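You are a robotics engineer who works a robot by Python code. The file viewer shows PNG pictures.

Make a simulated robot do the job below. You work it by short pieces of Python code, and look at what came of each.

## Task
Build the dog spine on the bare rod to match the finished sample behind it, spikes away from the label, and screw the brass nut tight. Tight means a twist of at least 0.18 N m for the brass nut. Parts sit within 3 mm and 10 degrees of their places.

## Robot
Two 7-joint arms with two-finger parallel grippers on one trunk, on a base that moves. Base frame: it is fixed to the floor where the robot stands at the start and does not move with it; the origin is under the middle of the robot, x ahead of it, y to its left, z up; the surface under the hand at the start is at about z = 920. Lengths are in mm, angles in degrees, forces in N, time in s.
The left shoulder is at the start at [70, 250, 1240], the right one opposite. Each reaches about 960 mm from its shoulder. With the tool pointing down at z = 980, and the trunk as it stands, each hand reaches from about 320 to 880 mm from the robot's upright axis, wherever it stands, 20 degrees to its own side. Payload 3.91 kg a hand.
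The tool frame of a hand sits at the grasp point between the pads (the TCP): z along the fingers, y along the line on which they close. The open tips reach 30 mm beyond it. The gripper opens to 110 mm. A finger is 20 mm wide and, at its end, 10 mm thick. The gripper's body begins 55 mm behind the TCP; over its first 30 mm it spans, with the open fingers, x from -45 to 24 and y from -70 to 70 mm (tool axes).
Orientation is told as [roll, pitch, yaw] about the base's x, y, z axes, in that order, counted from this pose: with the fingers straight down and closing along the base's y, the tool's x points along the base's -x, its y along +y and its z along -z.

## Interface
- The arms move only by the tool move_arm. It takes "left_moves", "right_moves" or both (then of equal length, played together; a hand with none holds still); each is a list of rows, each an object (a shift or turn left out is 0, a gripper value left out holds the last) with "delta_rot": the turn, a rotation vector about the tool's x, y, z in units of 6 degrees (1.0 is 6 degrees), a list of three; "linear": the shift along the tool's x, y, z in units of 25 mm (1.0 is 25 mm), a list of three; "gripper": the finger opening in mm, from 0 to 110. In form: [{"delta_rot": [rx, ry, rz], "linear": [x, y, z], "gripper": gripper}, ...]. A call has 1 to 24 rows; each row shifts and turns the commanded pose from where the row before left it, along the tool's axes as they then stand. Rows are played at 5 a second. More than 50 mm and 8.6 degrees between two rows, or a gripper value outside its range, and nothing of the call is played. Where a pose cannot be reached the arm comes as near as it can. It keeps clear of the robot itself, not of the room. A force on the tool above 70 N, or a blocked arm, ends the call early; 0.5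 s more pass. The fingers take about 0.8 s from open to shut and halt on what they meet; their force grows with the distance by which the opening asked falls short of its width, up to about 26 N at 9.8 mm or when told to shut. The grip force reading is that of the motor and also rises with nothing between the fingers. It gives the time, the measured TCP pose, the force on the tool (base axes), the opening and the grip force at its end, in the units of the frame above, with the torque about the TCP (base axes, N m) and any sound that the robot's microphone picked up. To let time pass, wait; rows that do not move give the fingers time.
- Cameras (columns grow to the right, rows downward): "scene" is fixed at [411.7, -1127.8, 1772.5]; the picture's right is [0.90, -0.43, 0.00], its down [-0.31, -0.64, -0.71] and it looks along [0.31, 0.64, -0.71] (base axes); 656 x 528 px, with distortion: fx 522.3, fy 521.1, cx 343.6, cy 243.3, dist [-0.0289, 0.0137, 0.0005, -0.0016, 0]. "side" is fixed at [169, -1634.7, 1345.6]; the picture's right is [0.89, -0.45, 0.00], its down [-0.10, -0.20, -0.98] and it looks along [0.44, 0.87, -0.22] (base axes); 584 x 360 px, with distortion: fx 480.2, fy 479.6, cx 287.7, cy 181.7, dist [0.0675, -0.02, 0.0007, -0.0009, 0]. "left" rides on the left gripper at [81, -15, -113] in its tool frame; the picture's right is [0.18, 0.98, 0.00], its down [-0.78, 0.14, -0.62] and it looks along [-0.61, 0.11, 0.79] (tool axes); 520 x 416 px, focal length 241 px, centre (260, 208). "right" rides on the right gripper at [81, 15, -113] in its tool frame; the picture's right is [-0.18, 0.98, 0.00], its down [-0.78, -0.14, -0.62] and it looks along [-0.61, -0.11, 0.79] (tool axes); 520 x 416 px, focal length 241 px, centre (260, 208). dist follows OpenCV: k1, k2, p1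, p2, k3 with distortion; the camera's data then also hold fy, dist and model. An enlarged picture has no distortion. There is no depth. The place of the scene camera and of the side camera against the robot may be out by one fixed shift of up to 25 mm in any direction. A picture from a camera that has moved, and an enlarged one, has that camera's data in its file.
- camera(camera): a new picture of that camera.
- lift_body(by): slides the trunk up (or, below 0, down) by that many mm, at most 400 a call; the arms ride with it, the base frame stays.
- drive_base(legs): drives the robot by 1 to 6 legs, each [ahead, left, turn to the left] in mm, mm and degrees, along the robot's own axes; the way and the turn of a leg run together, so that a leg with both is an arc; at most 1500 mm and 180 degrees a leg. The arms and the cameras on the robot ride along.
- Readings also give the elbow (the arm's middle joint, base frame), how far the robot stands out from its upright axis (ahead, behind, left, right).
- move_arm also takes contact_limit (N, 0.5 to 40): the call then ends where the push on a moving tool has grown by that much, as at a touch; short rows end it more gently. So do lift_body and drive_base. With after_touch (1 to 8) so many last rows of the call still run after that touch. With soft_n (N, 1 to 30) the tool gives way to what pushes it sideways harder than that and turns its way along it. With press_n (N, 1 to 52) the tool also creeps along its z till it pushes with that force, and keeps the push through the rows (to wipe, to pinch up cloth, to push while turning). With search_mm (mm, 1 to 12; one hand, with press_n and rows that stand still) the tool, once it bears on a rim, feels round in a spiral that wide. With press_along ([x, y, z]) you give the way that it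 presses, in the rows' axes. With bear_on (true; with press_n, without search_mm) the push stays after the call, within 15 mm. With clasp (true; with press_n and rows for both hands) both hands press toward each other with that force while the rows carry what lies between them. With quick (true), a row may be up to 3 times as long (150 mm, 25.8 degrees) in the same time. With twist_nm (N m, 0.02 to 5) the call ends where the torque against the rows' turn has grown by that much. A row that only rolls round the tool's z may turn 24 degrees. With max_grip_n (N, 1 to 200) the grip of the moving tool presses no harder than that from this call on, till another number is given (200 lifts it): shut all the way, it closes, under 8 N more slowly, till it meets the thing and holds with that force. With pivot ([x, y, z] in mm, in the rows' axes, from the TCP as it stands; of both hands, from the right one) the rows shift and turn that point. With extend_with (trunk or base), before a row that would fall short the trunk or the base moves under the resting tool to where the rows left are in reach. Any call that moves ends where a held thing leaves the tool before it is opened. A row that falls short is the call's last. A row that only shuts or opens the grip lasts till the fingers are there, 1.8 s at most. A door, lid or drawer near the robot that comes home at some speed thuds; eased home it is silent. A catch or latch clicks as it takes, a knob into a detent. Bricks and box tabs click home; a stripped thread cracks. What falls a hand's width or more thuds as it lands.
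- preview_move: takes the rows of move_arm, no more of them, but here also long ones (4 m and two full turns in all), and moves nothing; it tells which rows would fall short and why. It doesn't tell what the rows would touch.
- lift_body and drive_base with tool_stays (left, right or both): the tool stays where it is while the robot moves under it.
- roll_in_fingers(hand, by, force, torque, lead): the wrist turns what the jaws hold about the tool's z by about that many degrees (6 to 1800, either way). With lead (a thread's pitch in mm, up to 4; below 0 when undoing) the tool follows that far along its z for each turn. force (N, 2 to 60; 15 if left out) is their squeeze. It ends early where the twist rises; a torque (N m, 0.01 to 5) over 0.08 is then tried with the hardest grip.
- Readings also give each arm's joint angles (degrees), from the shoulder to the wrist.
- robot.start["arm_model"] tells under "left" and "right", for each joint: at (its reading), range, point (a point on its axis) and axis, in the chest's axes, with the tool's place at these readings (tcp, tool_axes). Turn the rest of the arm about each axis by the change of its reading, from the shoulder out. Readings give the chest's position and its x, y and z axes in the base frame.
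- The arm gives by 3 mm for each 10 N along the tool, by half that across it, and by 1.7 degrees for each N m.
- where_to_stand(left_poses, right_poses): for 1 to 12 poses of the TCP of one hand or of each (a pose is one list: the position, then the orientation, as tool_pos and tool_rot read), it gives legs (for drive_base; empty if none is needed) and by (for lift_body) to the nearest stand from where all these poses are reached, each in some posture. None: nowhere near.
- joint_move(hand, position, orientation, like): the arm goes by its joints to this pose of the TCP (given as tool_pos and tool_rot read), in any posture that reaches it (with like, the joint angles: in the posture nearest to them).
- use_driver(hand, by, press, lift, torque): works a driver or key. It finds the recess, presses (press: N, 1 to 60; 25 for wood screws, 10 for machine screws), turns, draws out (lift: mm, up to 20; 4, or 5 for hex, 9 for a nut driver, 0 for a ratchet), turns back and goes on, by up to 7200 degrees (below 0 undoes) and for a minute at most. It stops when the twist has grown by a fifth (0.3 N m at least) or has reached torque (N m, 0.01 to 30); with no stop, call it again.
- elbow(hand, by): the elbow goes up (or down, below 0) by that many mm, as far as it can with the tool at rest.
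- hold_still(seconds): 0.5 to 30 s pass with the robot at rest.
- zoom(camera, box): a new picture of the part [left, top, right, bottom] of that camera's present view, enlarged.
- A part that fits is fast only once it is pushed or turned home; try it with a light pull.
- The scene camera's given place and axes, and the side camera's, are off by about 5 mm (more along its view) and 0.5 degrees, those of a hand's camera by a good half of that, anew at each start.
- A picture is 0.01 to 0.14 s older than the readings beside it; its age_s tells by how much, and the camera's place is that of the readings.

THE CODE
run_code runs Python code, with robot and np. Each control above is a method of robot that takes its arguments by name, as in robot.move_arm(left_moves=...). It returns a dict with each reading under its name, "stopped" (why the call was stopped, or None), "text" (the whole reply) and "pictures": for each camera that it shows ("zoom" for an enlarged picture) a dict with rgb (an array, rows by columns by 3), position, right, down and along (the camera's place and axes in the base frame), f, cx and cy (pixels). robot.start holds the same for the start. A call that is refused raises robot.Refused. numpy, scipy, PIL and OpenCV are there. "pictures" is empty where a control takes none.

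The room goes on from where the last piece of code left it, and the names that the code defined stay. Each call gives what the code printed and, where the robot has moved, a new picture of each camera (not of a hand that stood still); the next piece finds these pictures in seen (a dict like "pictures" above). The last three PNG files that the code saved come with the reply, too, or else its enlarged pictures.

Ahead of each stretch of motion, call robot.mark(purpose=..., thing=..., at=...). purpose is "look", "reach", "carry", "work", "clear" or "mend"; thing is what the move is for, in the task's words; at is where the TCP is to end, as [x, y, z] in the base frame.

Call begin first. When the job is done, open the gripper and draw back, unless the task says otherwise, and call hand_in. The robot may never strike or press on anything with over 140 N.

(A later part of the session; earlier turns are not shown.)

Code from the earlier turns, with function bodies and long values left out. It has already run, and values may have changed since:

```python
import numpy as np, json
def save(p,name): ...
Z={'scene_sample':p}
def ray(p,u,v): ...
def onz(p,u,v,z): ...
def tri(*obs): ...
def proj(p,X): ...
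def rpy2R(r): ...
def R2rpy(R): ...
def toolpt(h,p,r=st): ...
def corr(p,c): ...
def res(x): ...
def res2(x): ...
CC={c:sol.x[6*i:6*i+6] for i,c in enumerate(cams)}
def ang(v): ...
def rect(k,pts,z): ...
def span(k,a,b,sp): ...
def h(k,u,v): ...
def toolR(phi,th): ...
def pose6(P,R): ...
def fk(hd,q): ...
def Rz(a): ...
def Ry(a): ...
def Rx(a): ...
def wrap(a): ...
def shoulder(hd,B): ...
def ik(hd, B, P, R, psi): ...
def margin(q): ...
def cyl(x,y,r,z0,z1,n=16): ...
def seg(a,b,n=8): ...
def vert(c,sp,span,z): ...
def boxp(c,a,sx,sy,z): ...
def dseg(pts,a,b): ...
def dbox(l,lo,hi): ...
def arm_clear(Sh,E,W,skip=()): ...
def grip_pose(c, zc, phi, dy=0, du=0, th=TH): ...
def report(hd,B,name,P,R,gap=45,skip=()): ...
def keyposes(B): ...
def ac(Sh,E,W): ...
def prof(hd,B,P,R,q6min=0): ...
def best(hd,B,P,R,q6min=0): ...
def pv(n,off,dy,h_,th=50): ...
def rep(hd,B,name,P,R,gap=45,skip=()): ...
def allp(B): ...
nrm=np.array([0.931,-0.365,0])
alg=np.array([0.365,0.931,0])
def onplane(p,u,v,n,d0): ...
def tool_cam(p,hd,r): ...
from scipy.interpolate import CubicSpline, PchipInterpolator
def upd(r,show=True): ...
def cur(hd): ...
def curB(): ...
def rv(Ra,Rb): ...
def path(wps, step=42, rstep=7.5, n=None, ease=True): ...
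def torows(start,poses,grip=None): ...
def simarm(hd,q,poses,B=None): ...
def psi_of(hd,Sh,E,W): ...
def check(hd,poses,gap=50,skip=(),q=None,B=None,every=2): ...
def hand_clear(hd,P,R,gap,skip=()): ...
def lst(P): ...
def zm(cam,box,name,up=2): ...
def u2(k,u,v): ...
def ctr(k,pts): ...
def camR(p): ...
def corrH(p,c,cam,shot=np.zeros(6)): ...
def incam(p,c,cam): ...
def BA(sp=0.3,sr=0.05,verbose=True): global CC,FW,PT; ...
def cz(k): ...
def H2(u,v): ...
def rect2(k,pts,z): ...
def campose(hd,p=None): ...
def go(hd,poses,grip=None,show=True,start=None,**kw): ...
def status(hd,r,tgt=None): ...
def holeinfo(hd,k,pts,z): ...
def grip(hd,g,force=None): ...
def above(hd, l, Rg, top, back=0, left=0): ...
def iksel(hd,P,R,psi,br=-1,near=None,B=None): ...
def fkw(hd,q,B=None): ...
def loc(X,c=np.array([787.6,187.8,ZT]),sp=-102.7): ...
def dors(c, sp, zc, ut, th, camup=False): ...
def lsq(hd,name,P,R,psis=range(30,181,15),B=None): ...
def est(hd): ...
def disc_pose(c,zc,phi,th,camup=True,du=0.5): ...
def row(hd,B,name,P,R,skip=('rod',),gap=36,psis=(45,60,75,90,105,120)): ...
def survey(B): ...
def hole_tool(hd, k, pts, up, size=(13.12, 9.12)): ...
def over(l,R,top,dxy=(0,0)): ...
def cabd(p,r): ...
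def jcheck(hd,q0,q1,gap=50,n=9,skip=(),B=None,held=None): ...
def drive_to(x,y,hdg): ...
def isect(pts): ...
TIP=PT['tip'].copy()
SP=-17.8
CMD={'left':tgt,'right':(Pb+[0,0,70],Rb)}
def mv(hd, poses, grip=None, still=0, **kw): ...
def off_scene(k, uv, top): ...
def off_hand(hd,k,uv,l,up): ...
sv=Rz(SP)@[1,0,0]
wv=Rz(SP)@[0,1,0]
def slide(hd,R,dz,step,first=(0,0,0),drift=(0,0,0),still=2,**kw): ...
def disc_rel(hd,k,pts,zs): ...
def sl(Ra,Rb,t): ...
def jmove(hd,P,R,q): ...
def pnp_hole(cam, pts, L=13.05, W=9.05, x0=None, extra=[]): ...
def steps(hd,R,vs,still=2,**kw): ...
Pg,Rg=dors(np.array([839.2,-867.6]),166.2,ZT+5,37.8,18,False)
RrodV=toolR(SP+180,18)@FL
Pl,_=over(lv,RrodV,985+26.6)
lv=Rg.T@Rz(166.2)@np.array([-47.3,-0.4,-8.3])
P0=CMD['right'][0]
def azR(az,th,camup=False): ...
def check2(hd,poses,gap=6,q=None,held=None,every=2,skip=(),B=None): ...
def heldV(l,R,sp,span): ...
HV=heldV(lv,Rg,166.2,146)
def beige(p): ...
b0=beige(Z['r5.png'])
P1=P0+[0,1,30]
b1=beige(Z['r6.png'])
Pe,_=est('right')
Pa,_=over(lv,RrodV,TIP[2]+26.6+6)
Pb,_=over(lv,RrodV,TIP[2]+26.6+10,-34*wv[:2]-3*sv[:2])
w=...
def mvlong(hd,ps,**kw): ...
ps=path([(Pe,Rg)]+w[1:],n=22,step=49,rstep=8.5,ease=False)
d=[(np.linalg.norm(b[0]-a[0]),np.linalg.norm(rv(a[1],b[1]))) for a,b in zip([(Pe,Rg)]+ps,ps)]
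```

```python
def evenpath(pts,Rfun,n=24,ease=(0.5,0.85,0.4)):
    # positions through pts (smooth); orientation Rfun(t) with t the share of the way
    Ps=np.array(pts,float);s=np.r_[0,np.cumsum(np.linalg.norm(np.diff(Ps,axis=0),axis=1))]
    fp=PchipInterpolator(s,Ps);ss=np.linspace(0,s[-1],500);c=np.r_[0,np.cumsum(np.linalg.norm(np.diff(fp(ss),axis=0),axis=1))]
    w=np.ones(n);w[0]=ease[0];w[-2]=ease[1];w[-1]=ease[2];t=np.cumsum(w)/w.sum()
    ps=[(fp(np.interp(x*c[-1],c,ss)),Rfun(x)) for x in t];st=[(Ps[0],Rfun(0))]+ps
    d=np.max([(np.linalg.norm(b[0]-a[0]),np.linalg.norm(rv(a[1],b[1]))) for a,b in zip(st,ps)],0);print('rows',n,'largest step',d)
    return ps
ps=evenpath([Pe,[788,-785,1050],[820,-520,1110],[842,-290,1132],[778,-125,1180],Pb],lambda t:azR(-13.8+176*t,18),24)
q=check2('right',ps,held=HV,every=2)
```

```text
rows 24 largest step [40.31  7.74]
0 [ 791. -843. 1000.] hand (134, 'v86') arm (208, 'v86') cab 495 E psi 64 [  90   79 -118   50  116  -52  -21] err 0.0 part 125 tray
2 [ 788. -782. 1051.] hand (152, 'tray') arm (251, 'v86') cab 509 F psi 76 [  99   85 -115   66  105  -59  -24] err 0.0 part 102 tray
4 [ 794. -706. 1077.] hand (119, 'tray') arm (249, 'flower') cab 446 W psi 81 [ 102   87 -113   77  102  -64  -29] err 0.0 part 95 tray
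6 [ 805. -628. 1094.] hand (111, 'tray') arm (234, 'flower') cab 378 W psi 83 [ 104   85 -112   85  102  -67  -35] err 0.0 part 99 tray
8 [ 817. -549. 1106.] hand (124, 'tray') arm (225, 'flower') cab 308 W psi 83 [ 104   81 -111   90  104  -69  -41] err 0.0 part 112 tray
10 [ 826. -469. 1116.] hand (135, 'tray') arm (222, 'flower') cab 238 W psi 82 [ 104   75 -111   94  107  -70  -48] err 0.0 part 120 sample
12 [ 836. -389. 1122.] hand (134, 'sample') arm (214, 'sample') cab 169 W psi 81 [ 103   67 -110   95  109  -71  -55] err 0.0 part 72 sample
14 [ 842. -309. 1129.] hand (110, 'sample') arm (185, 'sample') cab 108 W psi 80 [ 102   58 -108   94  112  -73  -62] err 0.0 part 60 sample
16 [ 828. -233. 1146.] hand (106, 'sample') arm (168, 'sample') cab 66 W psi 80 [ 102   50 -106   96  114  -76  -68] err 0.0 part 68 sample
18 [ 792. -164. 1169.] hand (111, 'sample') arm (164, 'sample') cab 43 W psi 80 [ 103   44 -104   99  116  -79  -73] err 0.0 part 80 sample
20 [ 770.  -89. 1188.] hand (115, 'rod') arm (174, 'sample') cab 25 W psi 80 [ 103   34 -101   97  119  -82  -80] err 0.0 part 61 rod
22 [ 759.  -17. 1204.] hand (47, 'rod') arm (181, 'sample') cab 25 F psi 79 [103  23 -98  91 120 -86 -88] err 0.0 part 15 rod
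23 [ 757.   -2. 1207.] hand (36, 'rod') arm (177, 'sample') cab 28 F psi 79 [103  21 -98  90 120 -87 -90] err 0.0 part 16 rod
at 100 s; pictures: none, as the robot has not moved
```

```python
ps=evenpath([Pe,[788,-785,1050],[820,-520,1110],[842,-290,1132],[778,-125,1180],Pb],lambda t:azR(-13.8+176*t,18),22,ease=(0.5,1,0.7))
ps+=[(Pb*0.28+Pa*0.72+[0,0,1],RrodV),(Pa,RrodV)]
r=mv('right',ps)
zm('scene',[200,20,309,108],'s7.png');zm('side',[175,85,272,145],'sd7.png');zm('right',[175,130,385,260],'r7.png')
```

```text
rows 22 largest step [43.26  8.3 ]
t 106.0 stop: None | P [ 772.01   30.63 1202.92] read [ 771.9   30.7 1203. ] F [-0.7, 0.0, 0.4] T [-0.02, -0.04, 0.04] gap 4.0 26.0
   err cam [1.66 0.8  0.27] [-0.02 -0.07 -0.03] err read [1.54 0.88 0.35] [ 0.27 -0.09 -0.09]
   q [104.1, 15.5, -99.5, 84.4, 121.8, -85.8, -91.4] psi 76 E [ 687.9 -336.  1410.1] arm (175, 'sample') chest [218.7, -34.2, 1316.4]
at 106 s; pictures: scene, right, side, s7.png, sd7.png, r7.png
```

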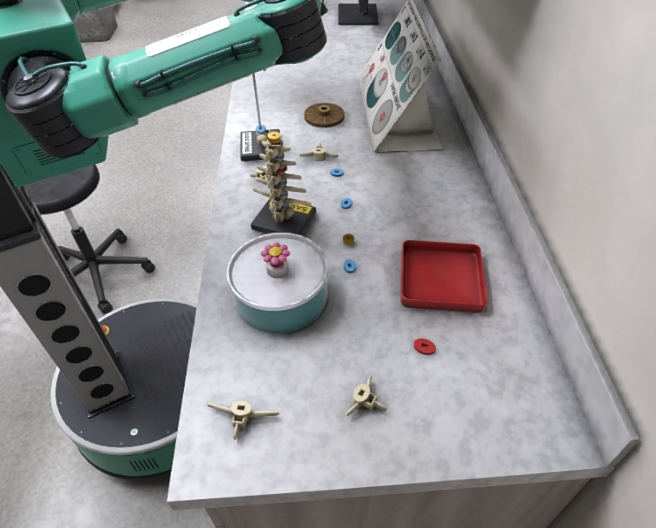

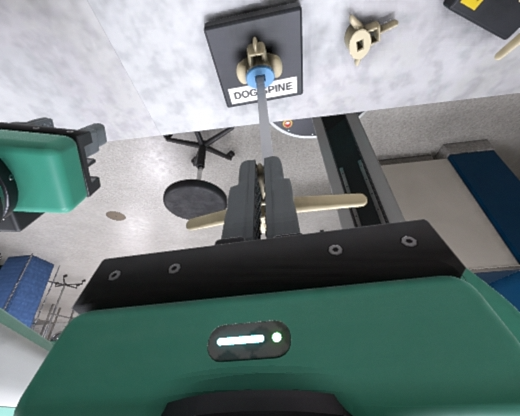

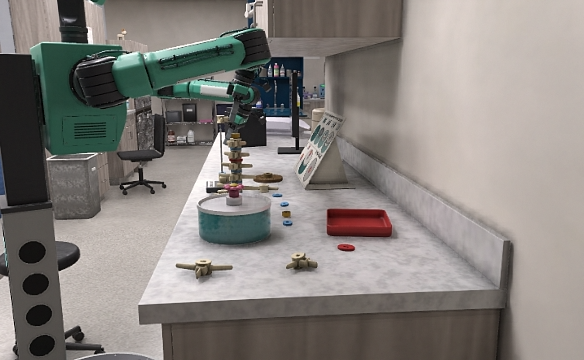

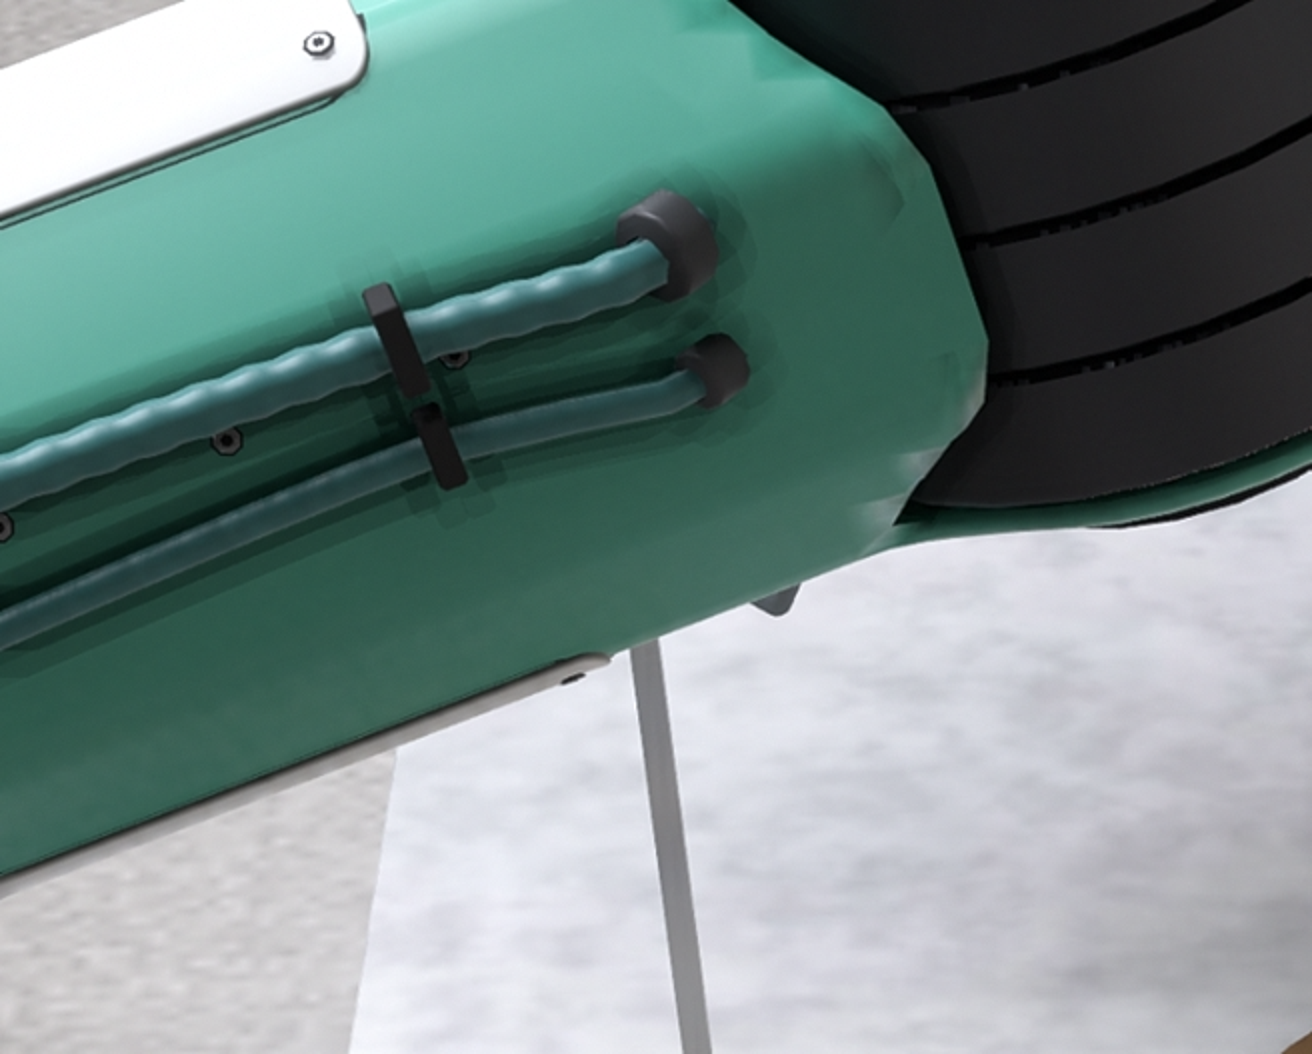

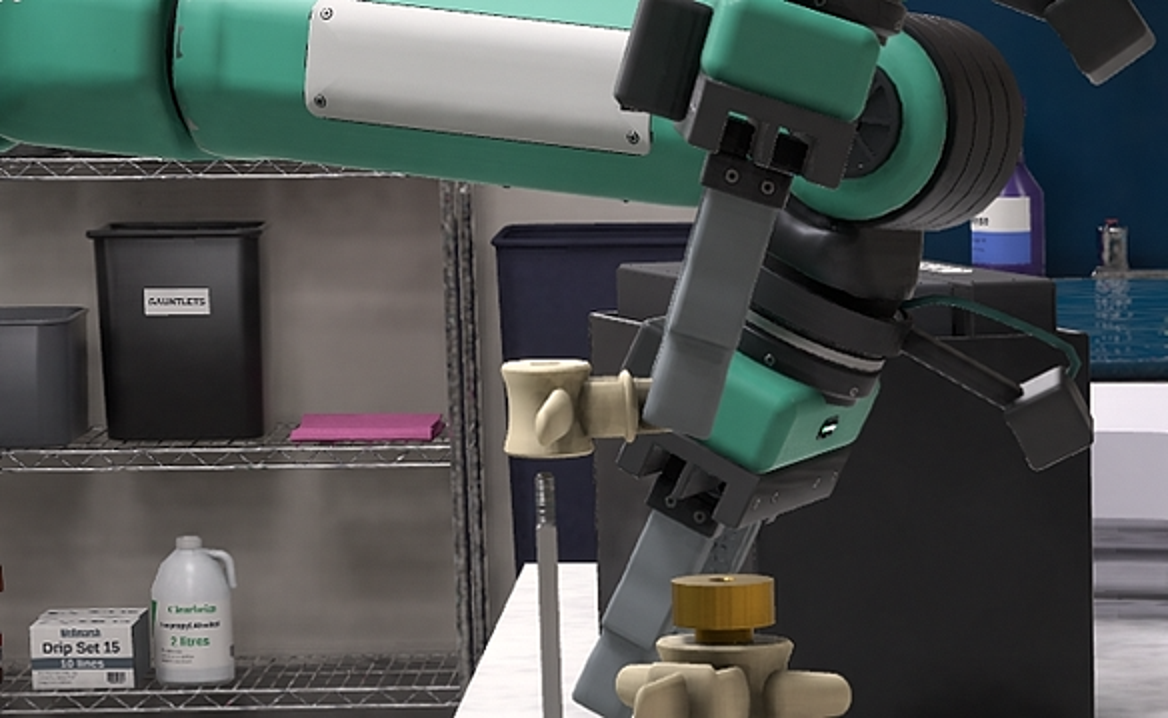

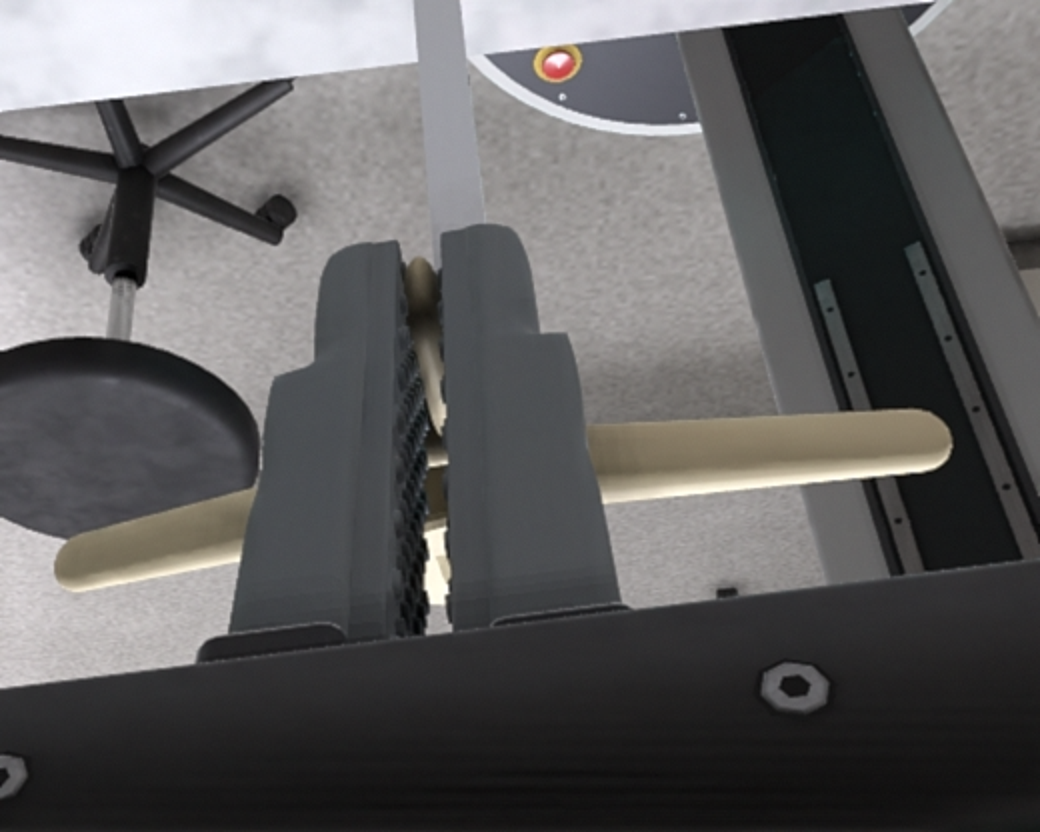

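```python
zm('right',[175,150,385,250],'r8.png');print(beige(Z['r8.png']),b1)
zm('right',[220,95,307,165],'r9.png')
zm('side',[205,105,245,135],'sd9.png')
print(Z['r9.png']['rgb'].shape,Z['sd9.png']['rgb'].shape)
```

```text
[  77.8  258.4 2575.    72.8  210.1 4483. ] [  77.6  259.2 2763.    68.4  213.  4593. ]
(416, 520, 3) (359, 584, 3)
at 106 s; pictures: r8.png, r9.png, sd9.png
```

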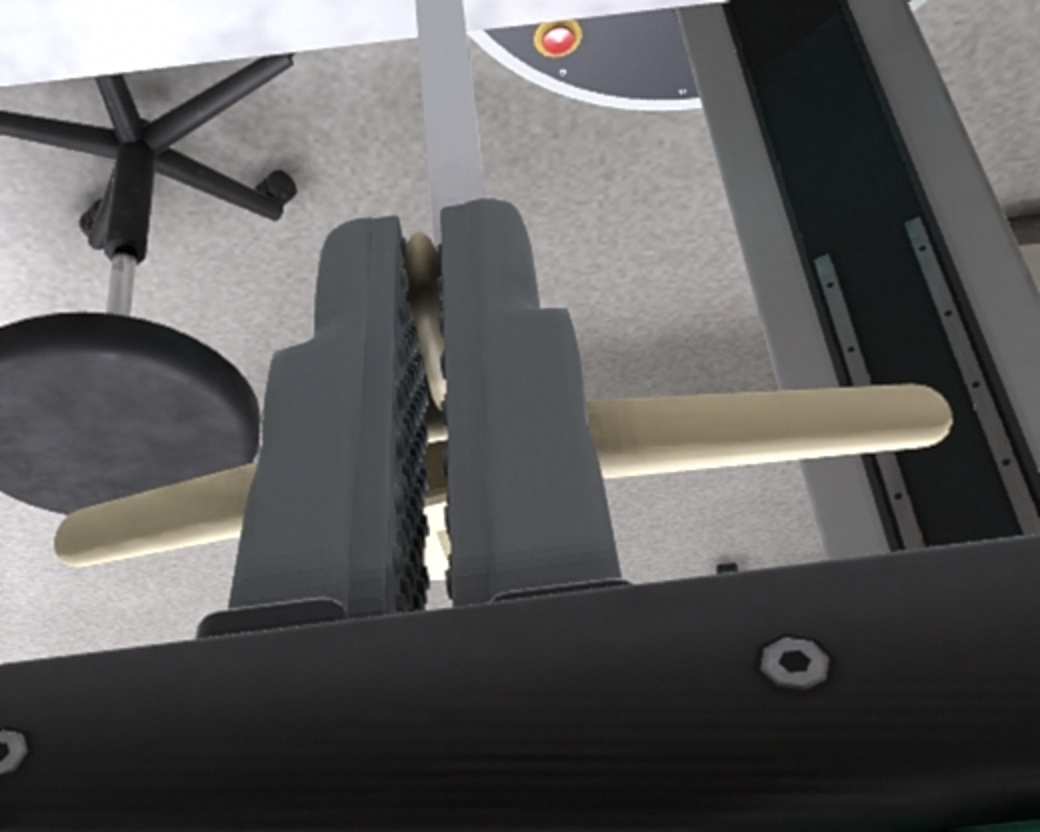

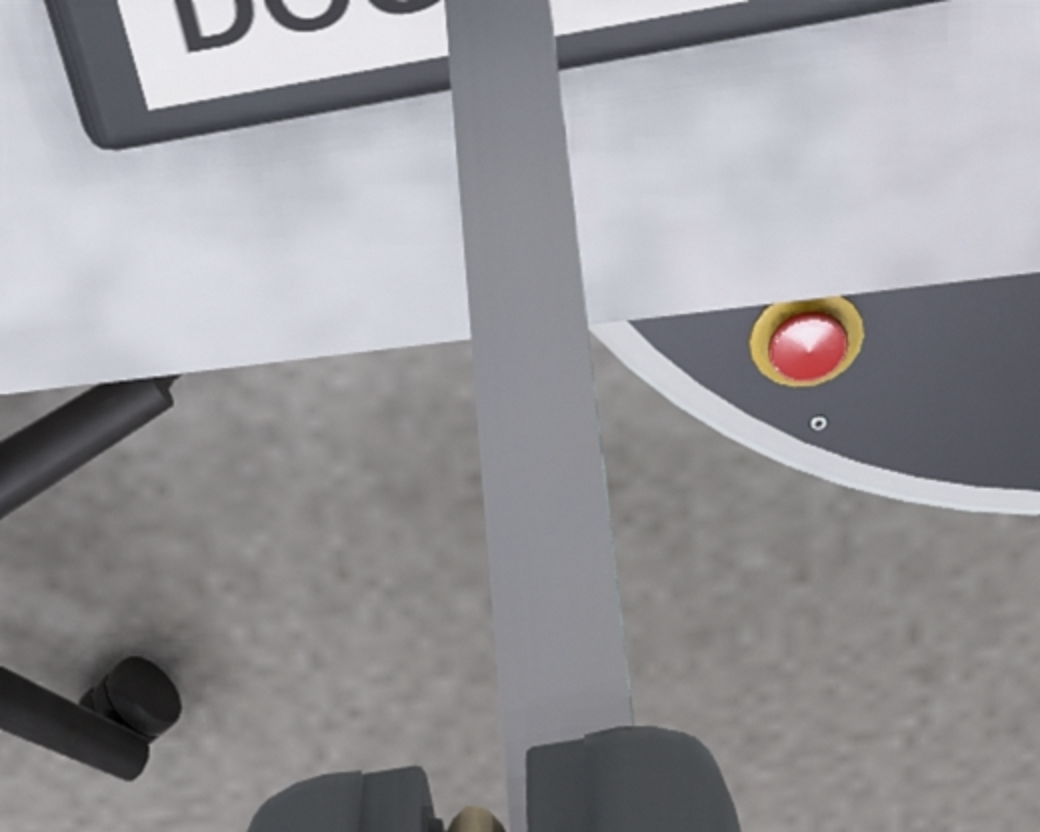

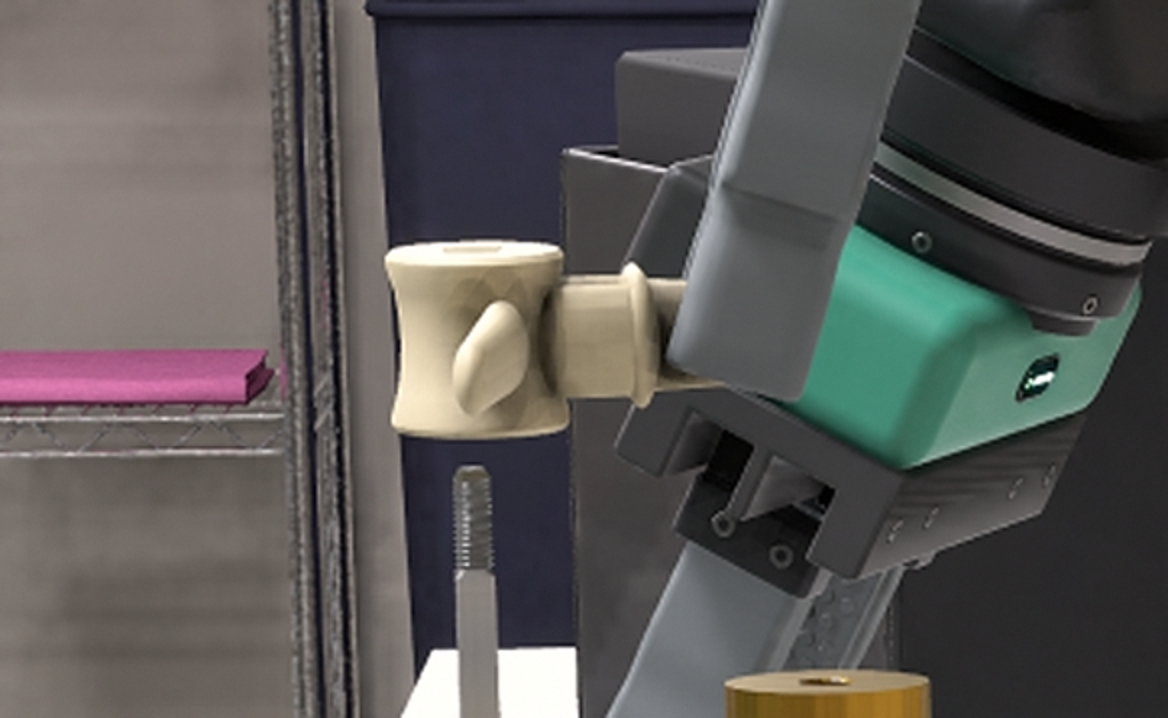

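```python
def vframe(R,sp): return Rz(-sp)@R      # tool -> (dorsal, wing, up)
def bar_y(hd,k,pts,R,ax):
    # bar's dorsal face middle, in (dorsal, wing, up) from the TCP; ax = dorsal coordinate of the rod's axis
    c='L' if hd=='left' else 'R';cam=incam(Z[k],CC[c],c);M=vframe(R,SP);n=M.T@[1,0,0]
    return np.array([M@onplane(cam,*H2(u,v),n,ax+3) for u,v in pts])
def wings(hd,k,pts,R,sp,zc):
    c='L' if hd=='left' else 'R';cam=incam(Z[k],CC[c],c);M=vframe(R,sp);n=M.T@[0,0,1]
    W=np.array([M@onplane(cam,*H2(u,v),n,zc) for u,v in pts]);return W.mean(0),np.degrees(np.arctan((W[0,0]-W[1,0])/(W[1,1]-W[0,1]))),np.linalg.norm(W[0]-W[1])
print(bar_y('right','r9.png',[(451,90),(558.5,70),(502,738),(633,720)],RrodV,-48.9))
print(wings('right','r5.png',[(51,540),(948,420)],RrodV,SP,-21.5),wings('right','r8.png',[(54,540),(952,416)],RrodV,SP,-21.5))
Pe,Re=est('right');print(Rz(-SP)@(TIP-Pe))
```

```text
[[ -45.9     2.64 -165.83]
 [ -45.9    -7.59 -165.82]
 [ -45.9     2.88  -80.08]
 [ -45.9    -7.32  -79.75]]
(array([-51.61,  -1.04, -21.5 ]), np.float64(-0.18592804361343662), np.float64(146.25226996260147)) (array([-51.18,  -1.48, -21.5 ]), np.float64(0.24993289079656528), np.float64(146.18902480707587))
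[-48.66  -2.19 -41.22]
at 106 s; pictures: none, as the robot has not moved
```

```python
d=-1.6*sv-0.8*wv
r=steps('right',RrodV,[d*0.6+[0,0,-2],d*0.4+[0,0,-2]],still=0)
zm('right',[220,95,307,165],'r9.png');zm('right',[175,150,385,250],'r8.png')
zm('side',[205,105,245,135],'sd9.png')
```

```text
t 106.9 stop: None | P [ 771.45   30.26 1198.31] read [ 770.3   30.4 1198. ] F [0.0, 0.4, -0.2] T [0.0, -0.01, 0.03] gap 4.0 26.5
   q [104.6, 15.6, -100.5, 84.8, 122.3, -85.0, -91.6] psi 75 E [ 687.9 -332.6 1410.2] arm (174, 'sample') chest [217.8, -35.5, 1315.0]
at 107 s; pictures: scene, right, side, r9.png, r8.png, sd9.png
```

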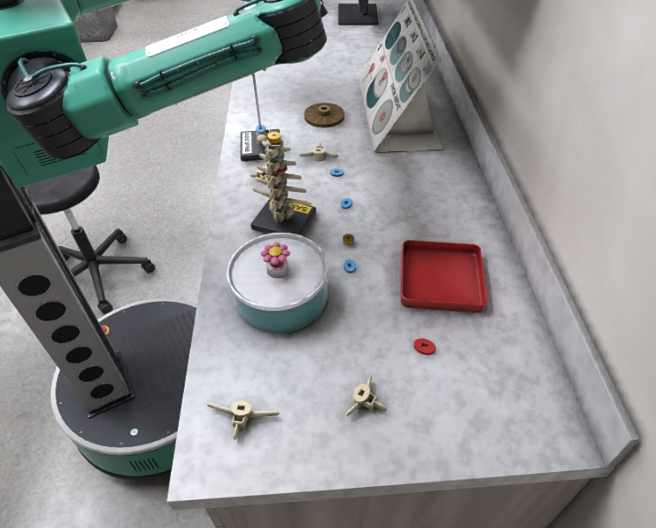

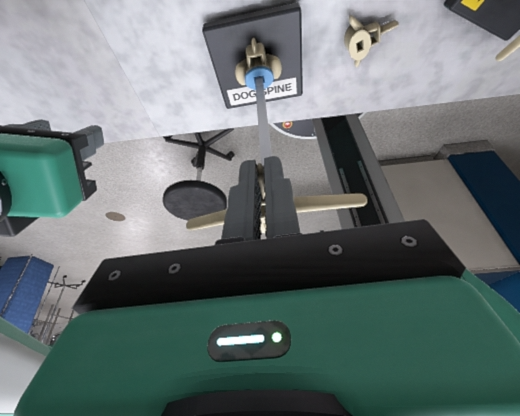

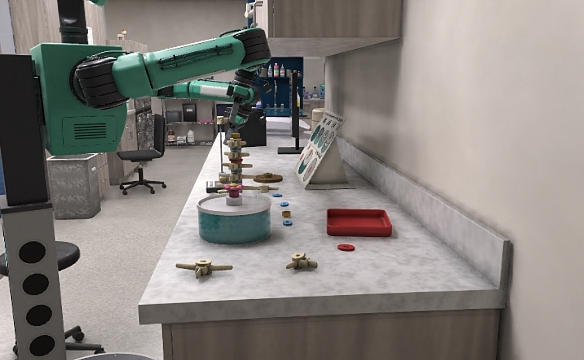

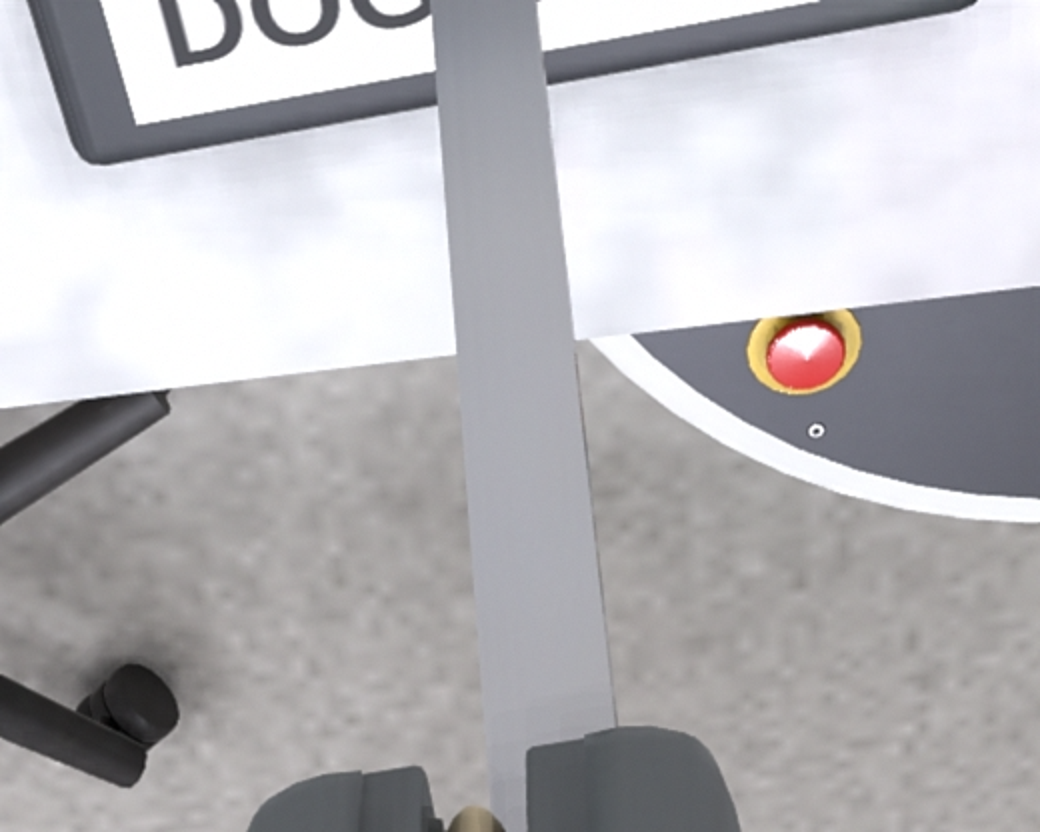

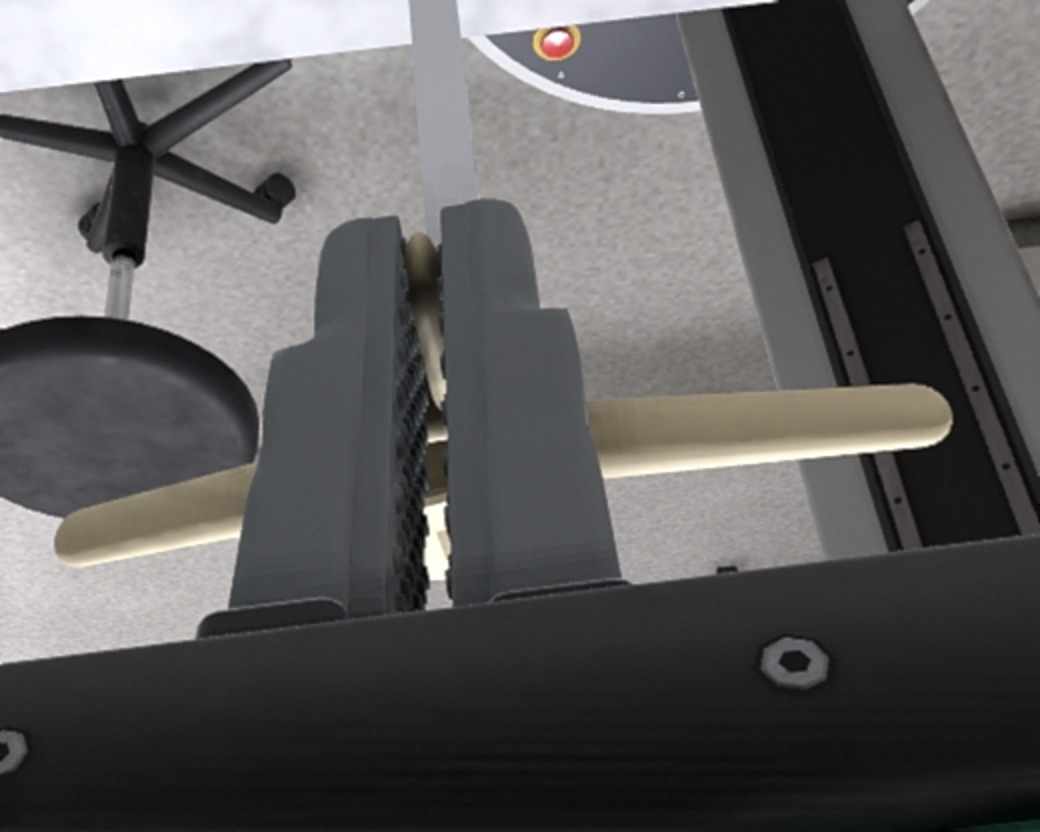

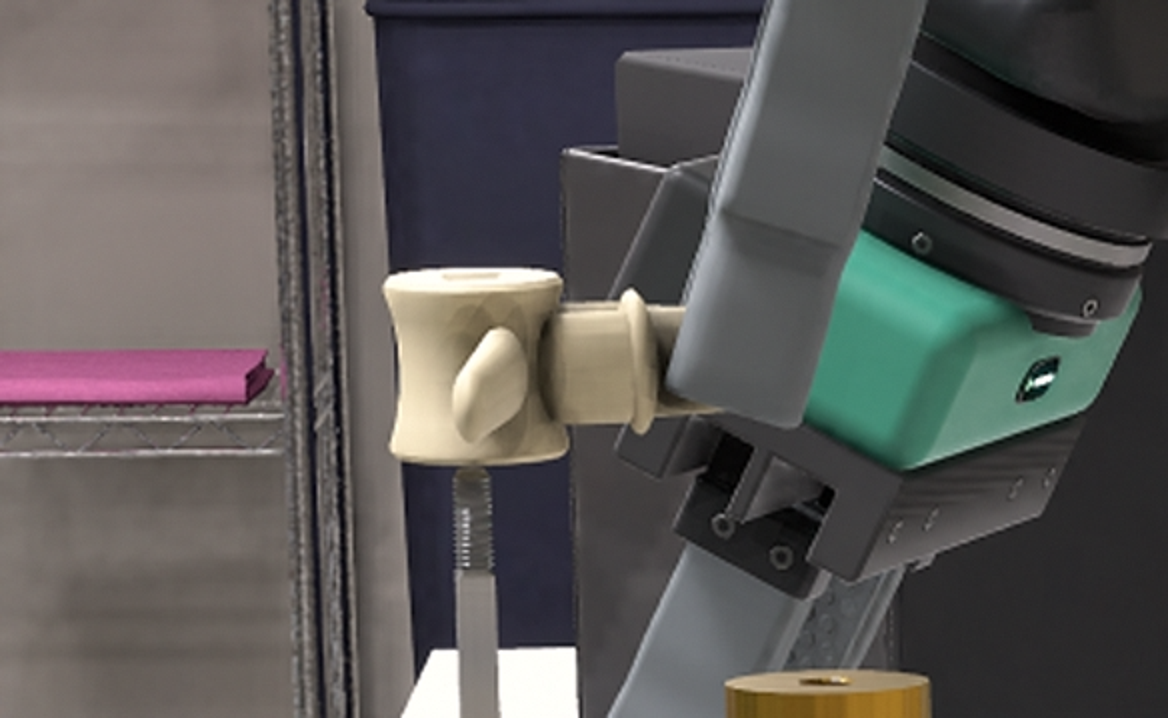

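```python
print(bar_y('right','r9.png',[(437,105),(547,84),(487,738),(617,722)],RrodV,-48.5))
d=-1.2*sv
r=steps('right',RrodV,[d+[0,0,-0.7]],still=1)
zm('right',[220,95,307,165],'r9.png')
zm('side',[205,105,245,135],'sd9.png')
```

```text
[[ -45.5     4.03 -163.24]
 [ -45.5    -6.39 -163.33]
 [ -45.5     4.    -79.93]
 [ -45.5    -6.1   -79.4 ]]
t 107.3 stop: None | P [ 769.71   31.64 1198.35] read [ 769.6   31.9 1198.5] F [-0.5, 0.3, 0.4] T [-0.01, -0.01, 0.0] gap 4.0 26.2
   q [104.5, 15.5, -100.5, 85.0, 122.3, -84.9, -91.4] psi 75 E [ 688.  -334.2 1410.5] arm (174, 'sample') chest [217.9, -35.6, 1315.0]
at 107 s; pictures: scene, side, r9.png, sd9.png
```

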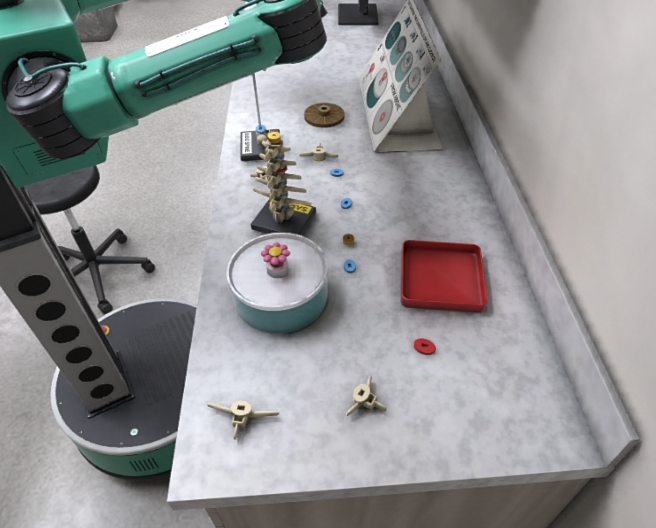

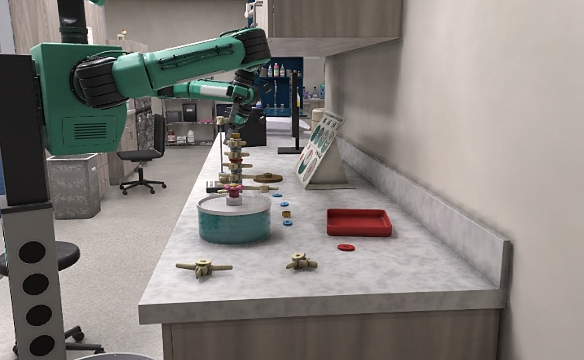

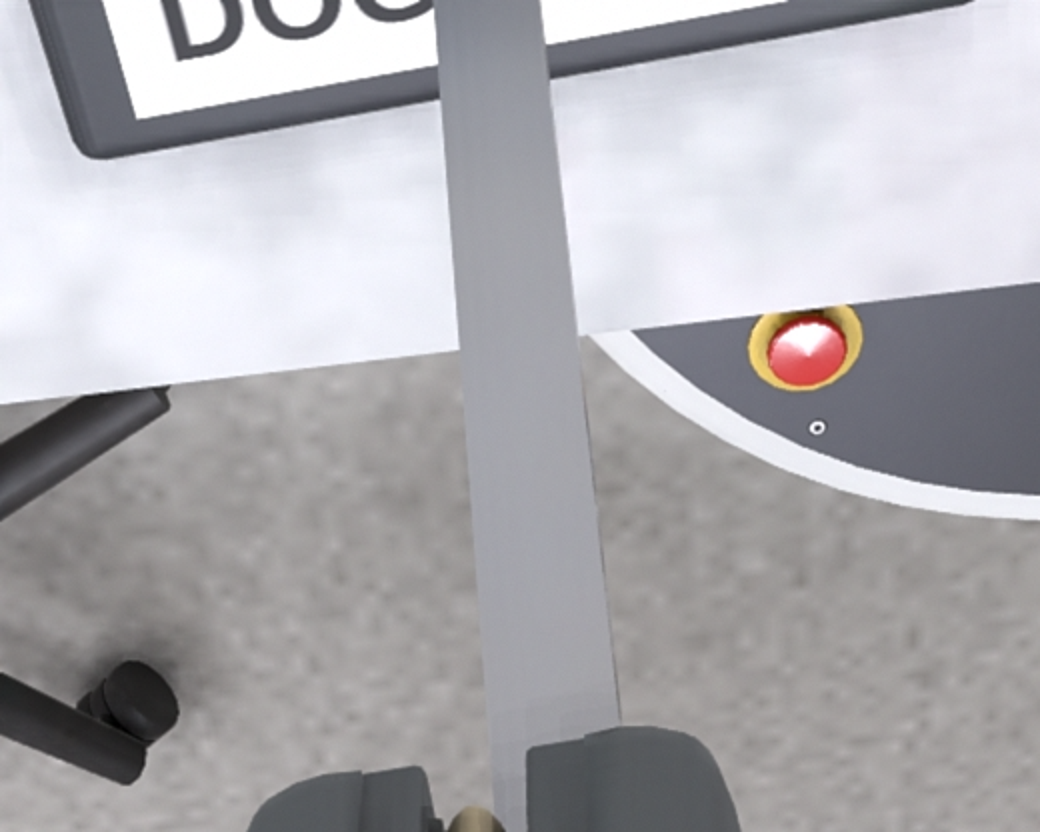

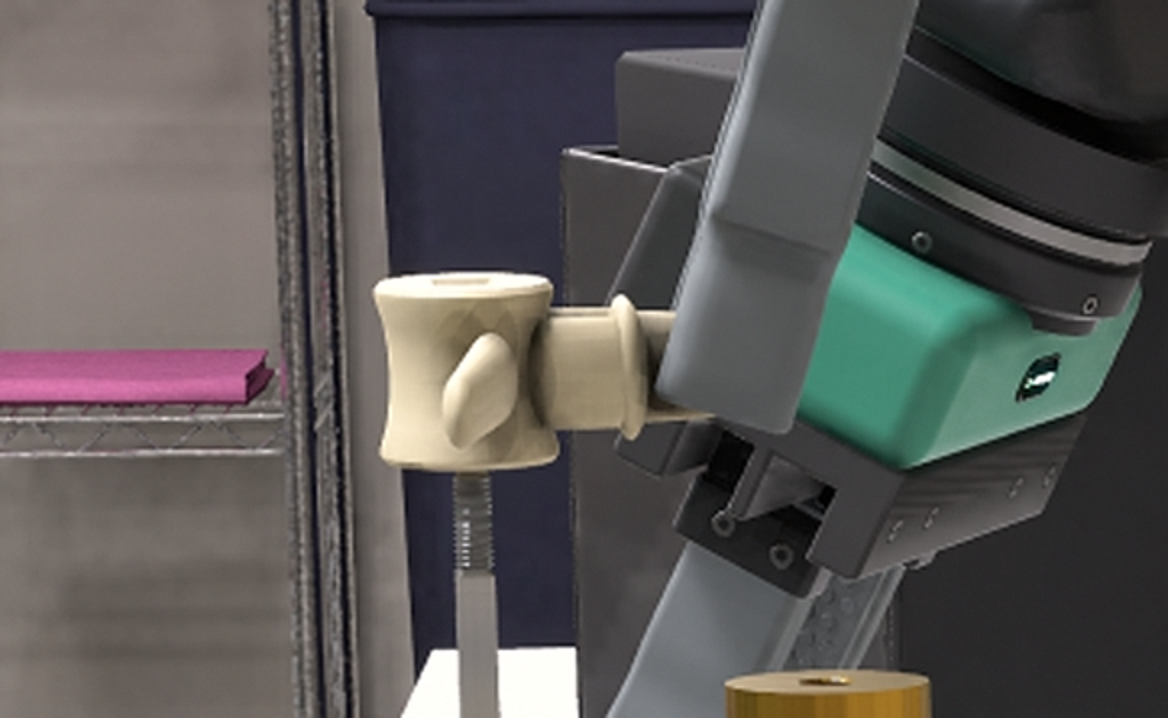

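```python
dz=[1.2,1.2,1.5,2.5,3,3,2,1.2,1,1,1,1.2,2,3,3]
r=steps('right',RrodV,[[0,0,-x] for x in dz],still=2,soft_n=1,contact_limit=3.5)
zm('right',[175,150,385,250],'r8.png')
zm('side',[205,112,245,142],'sd9.png')
```

```text
t 110.9 stop: None | P [ 769.99   30.79 1170.92] read [ 770.8   31.7 1170.5] F [0.2, -1.4, 0.4] T [0.0, -0.02, 0.02] gap 4.0 26.3
   q [102.1, 15.7, -101.1, 85.6, 120.0, -83.1, -91.4] psi 76 E [ 691.2 -332.8 1392.4] arm (160, 'sample') chest [218.0, -35.6, 1315.0]
at 111 s; pictures: scene, right, side, r8.png, sd9.png
```

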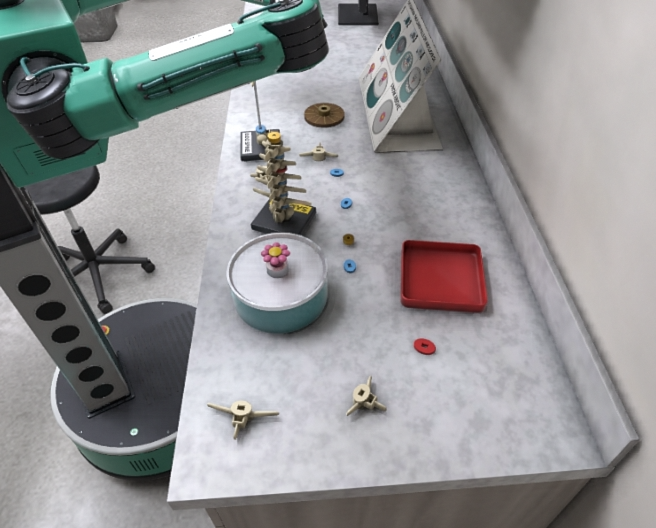

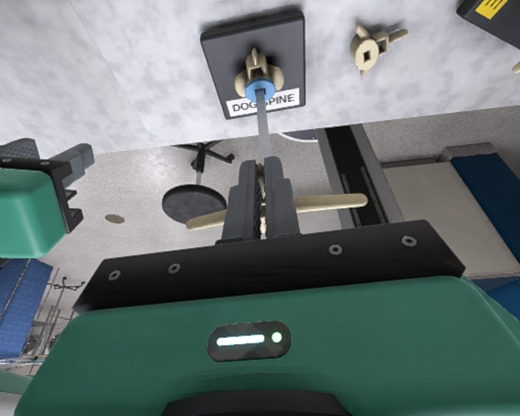

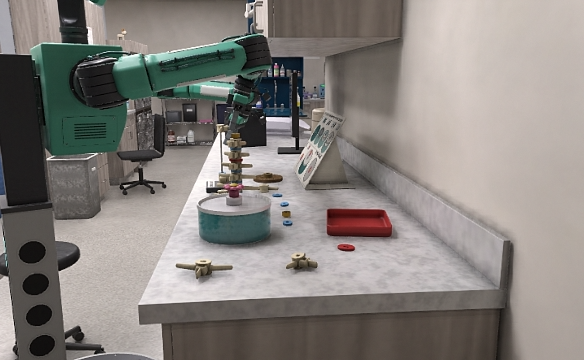

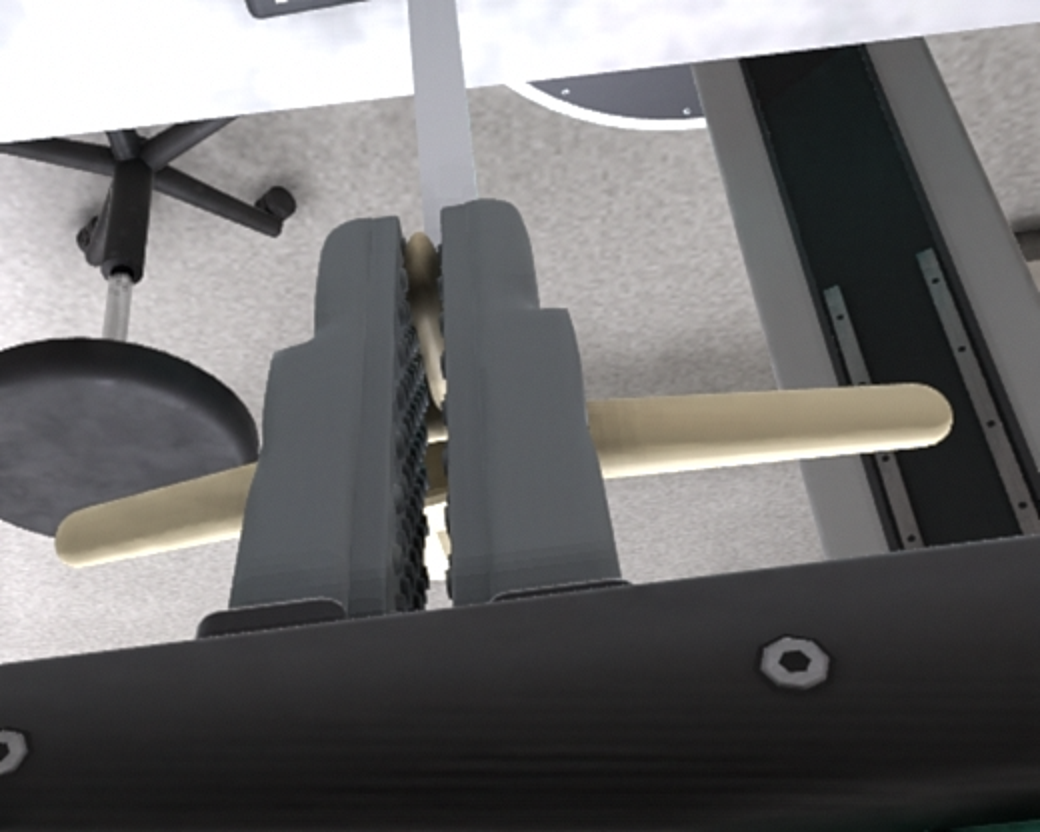

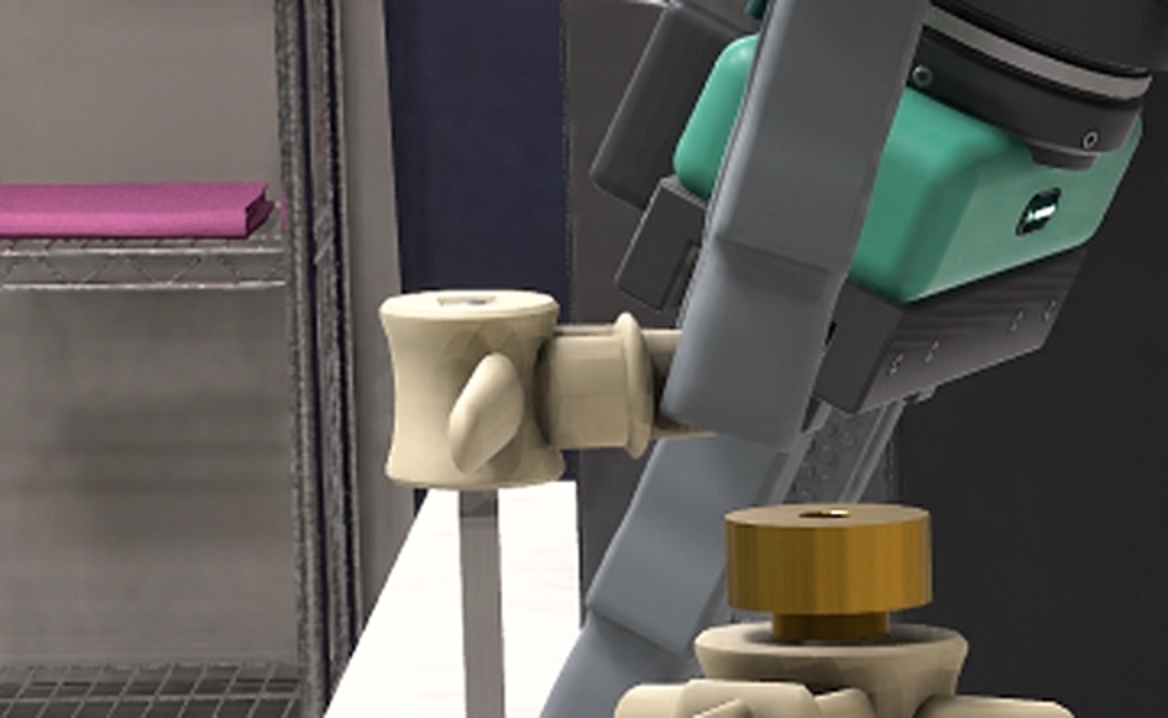

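```python
dz=[8]*17+[4,2.5,1.5,1.5,1.5]
r=steps('right',RrodV,[np.array([0.15,0.3,0])*x/147+[0,0,-x] for x in dz],still=1,soft_n=1,contact_limit=5)
zm('right',[175,130,385,270],'r8.png')
zm('side',[190,155,287,215],'sd9.png')
```

```text
t 117.8 stop: None | P [ 769.67   31.03 1021.59] read [ 769.2   30.6 1021.9] F [-0.1, 0.1, -0.9] T [0.01, 0.04, 0.01] gap 4.0 25.9
   q [88.9, 14.5, -104.7, 83.3, 109.0, -75.0, -93.2] psi 78 E [ 699.4 -323.5 1304.2] arm (60, 'rod') chest [217.9, -35.5, 1315.0]
at 118 s; pictures: scene, right, side, r8.png, sd9.png
```

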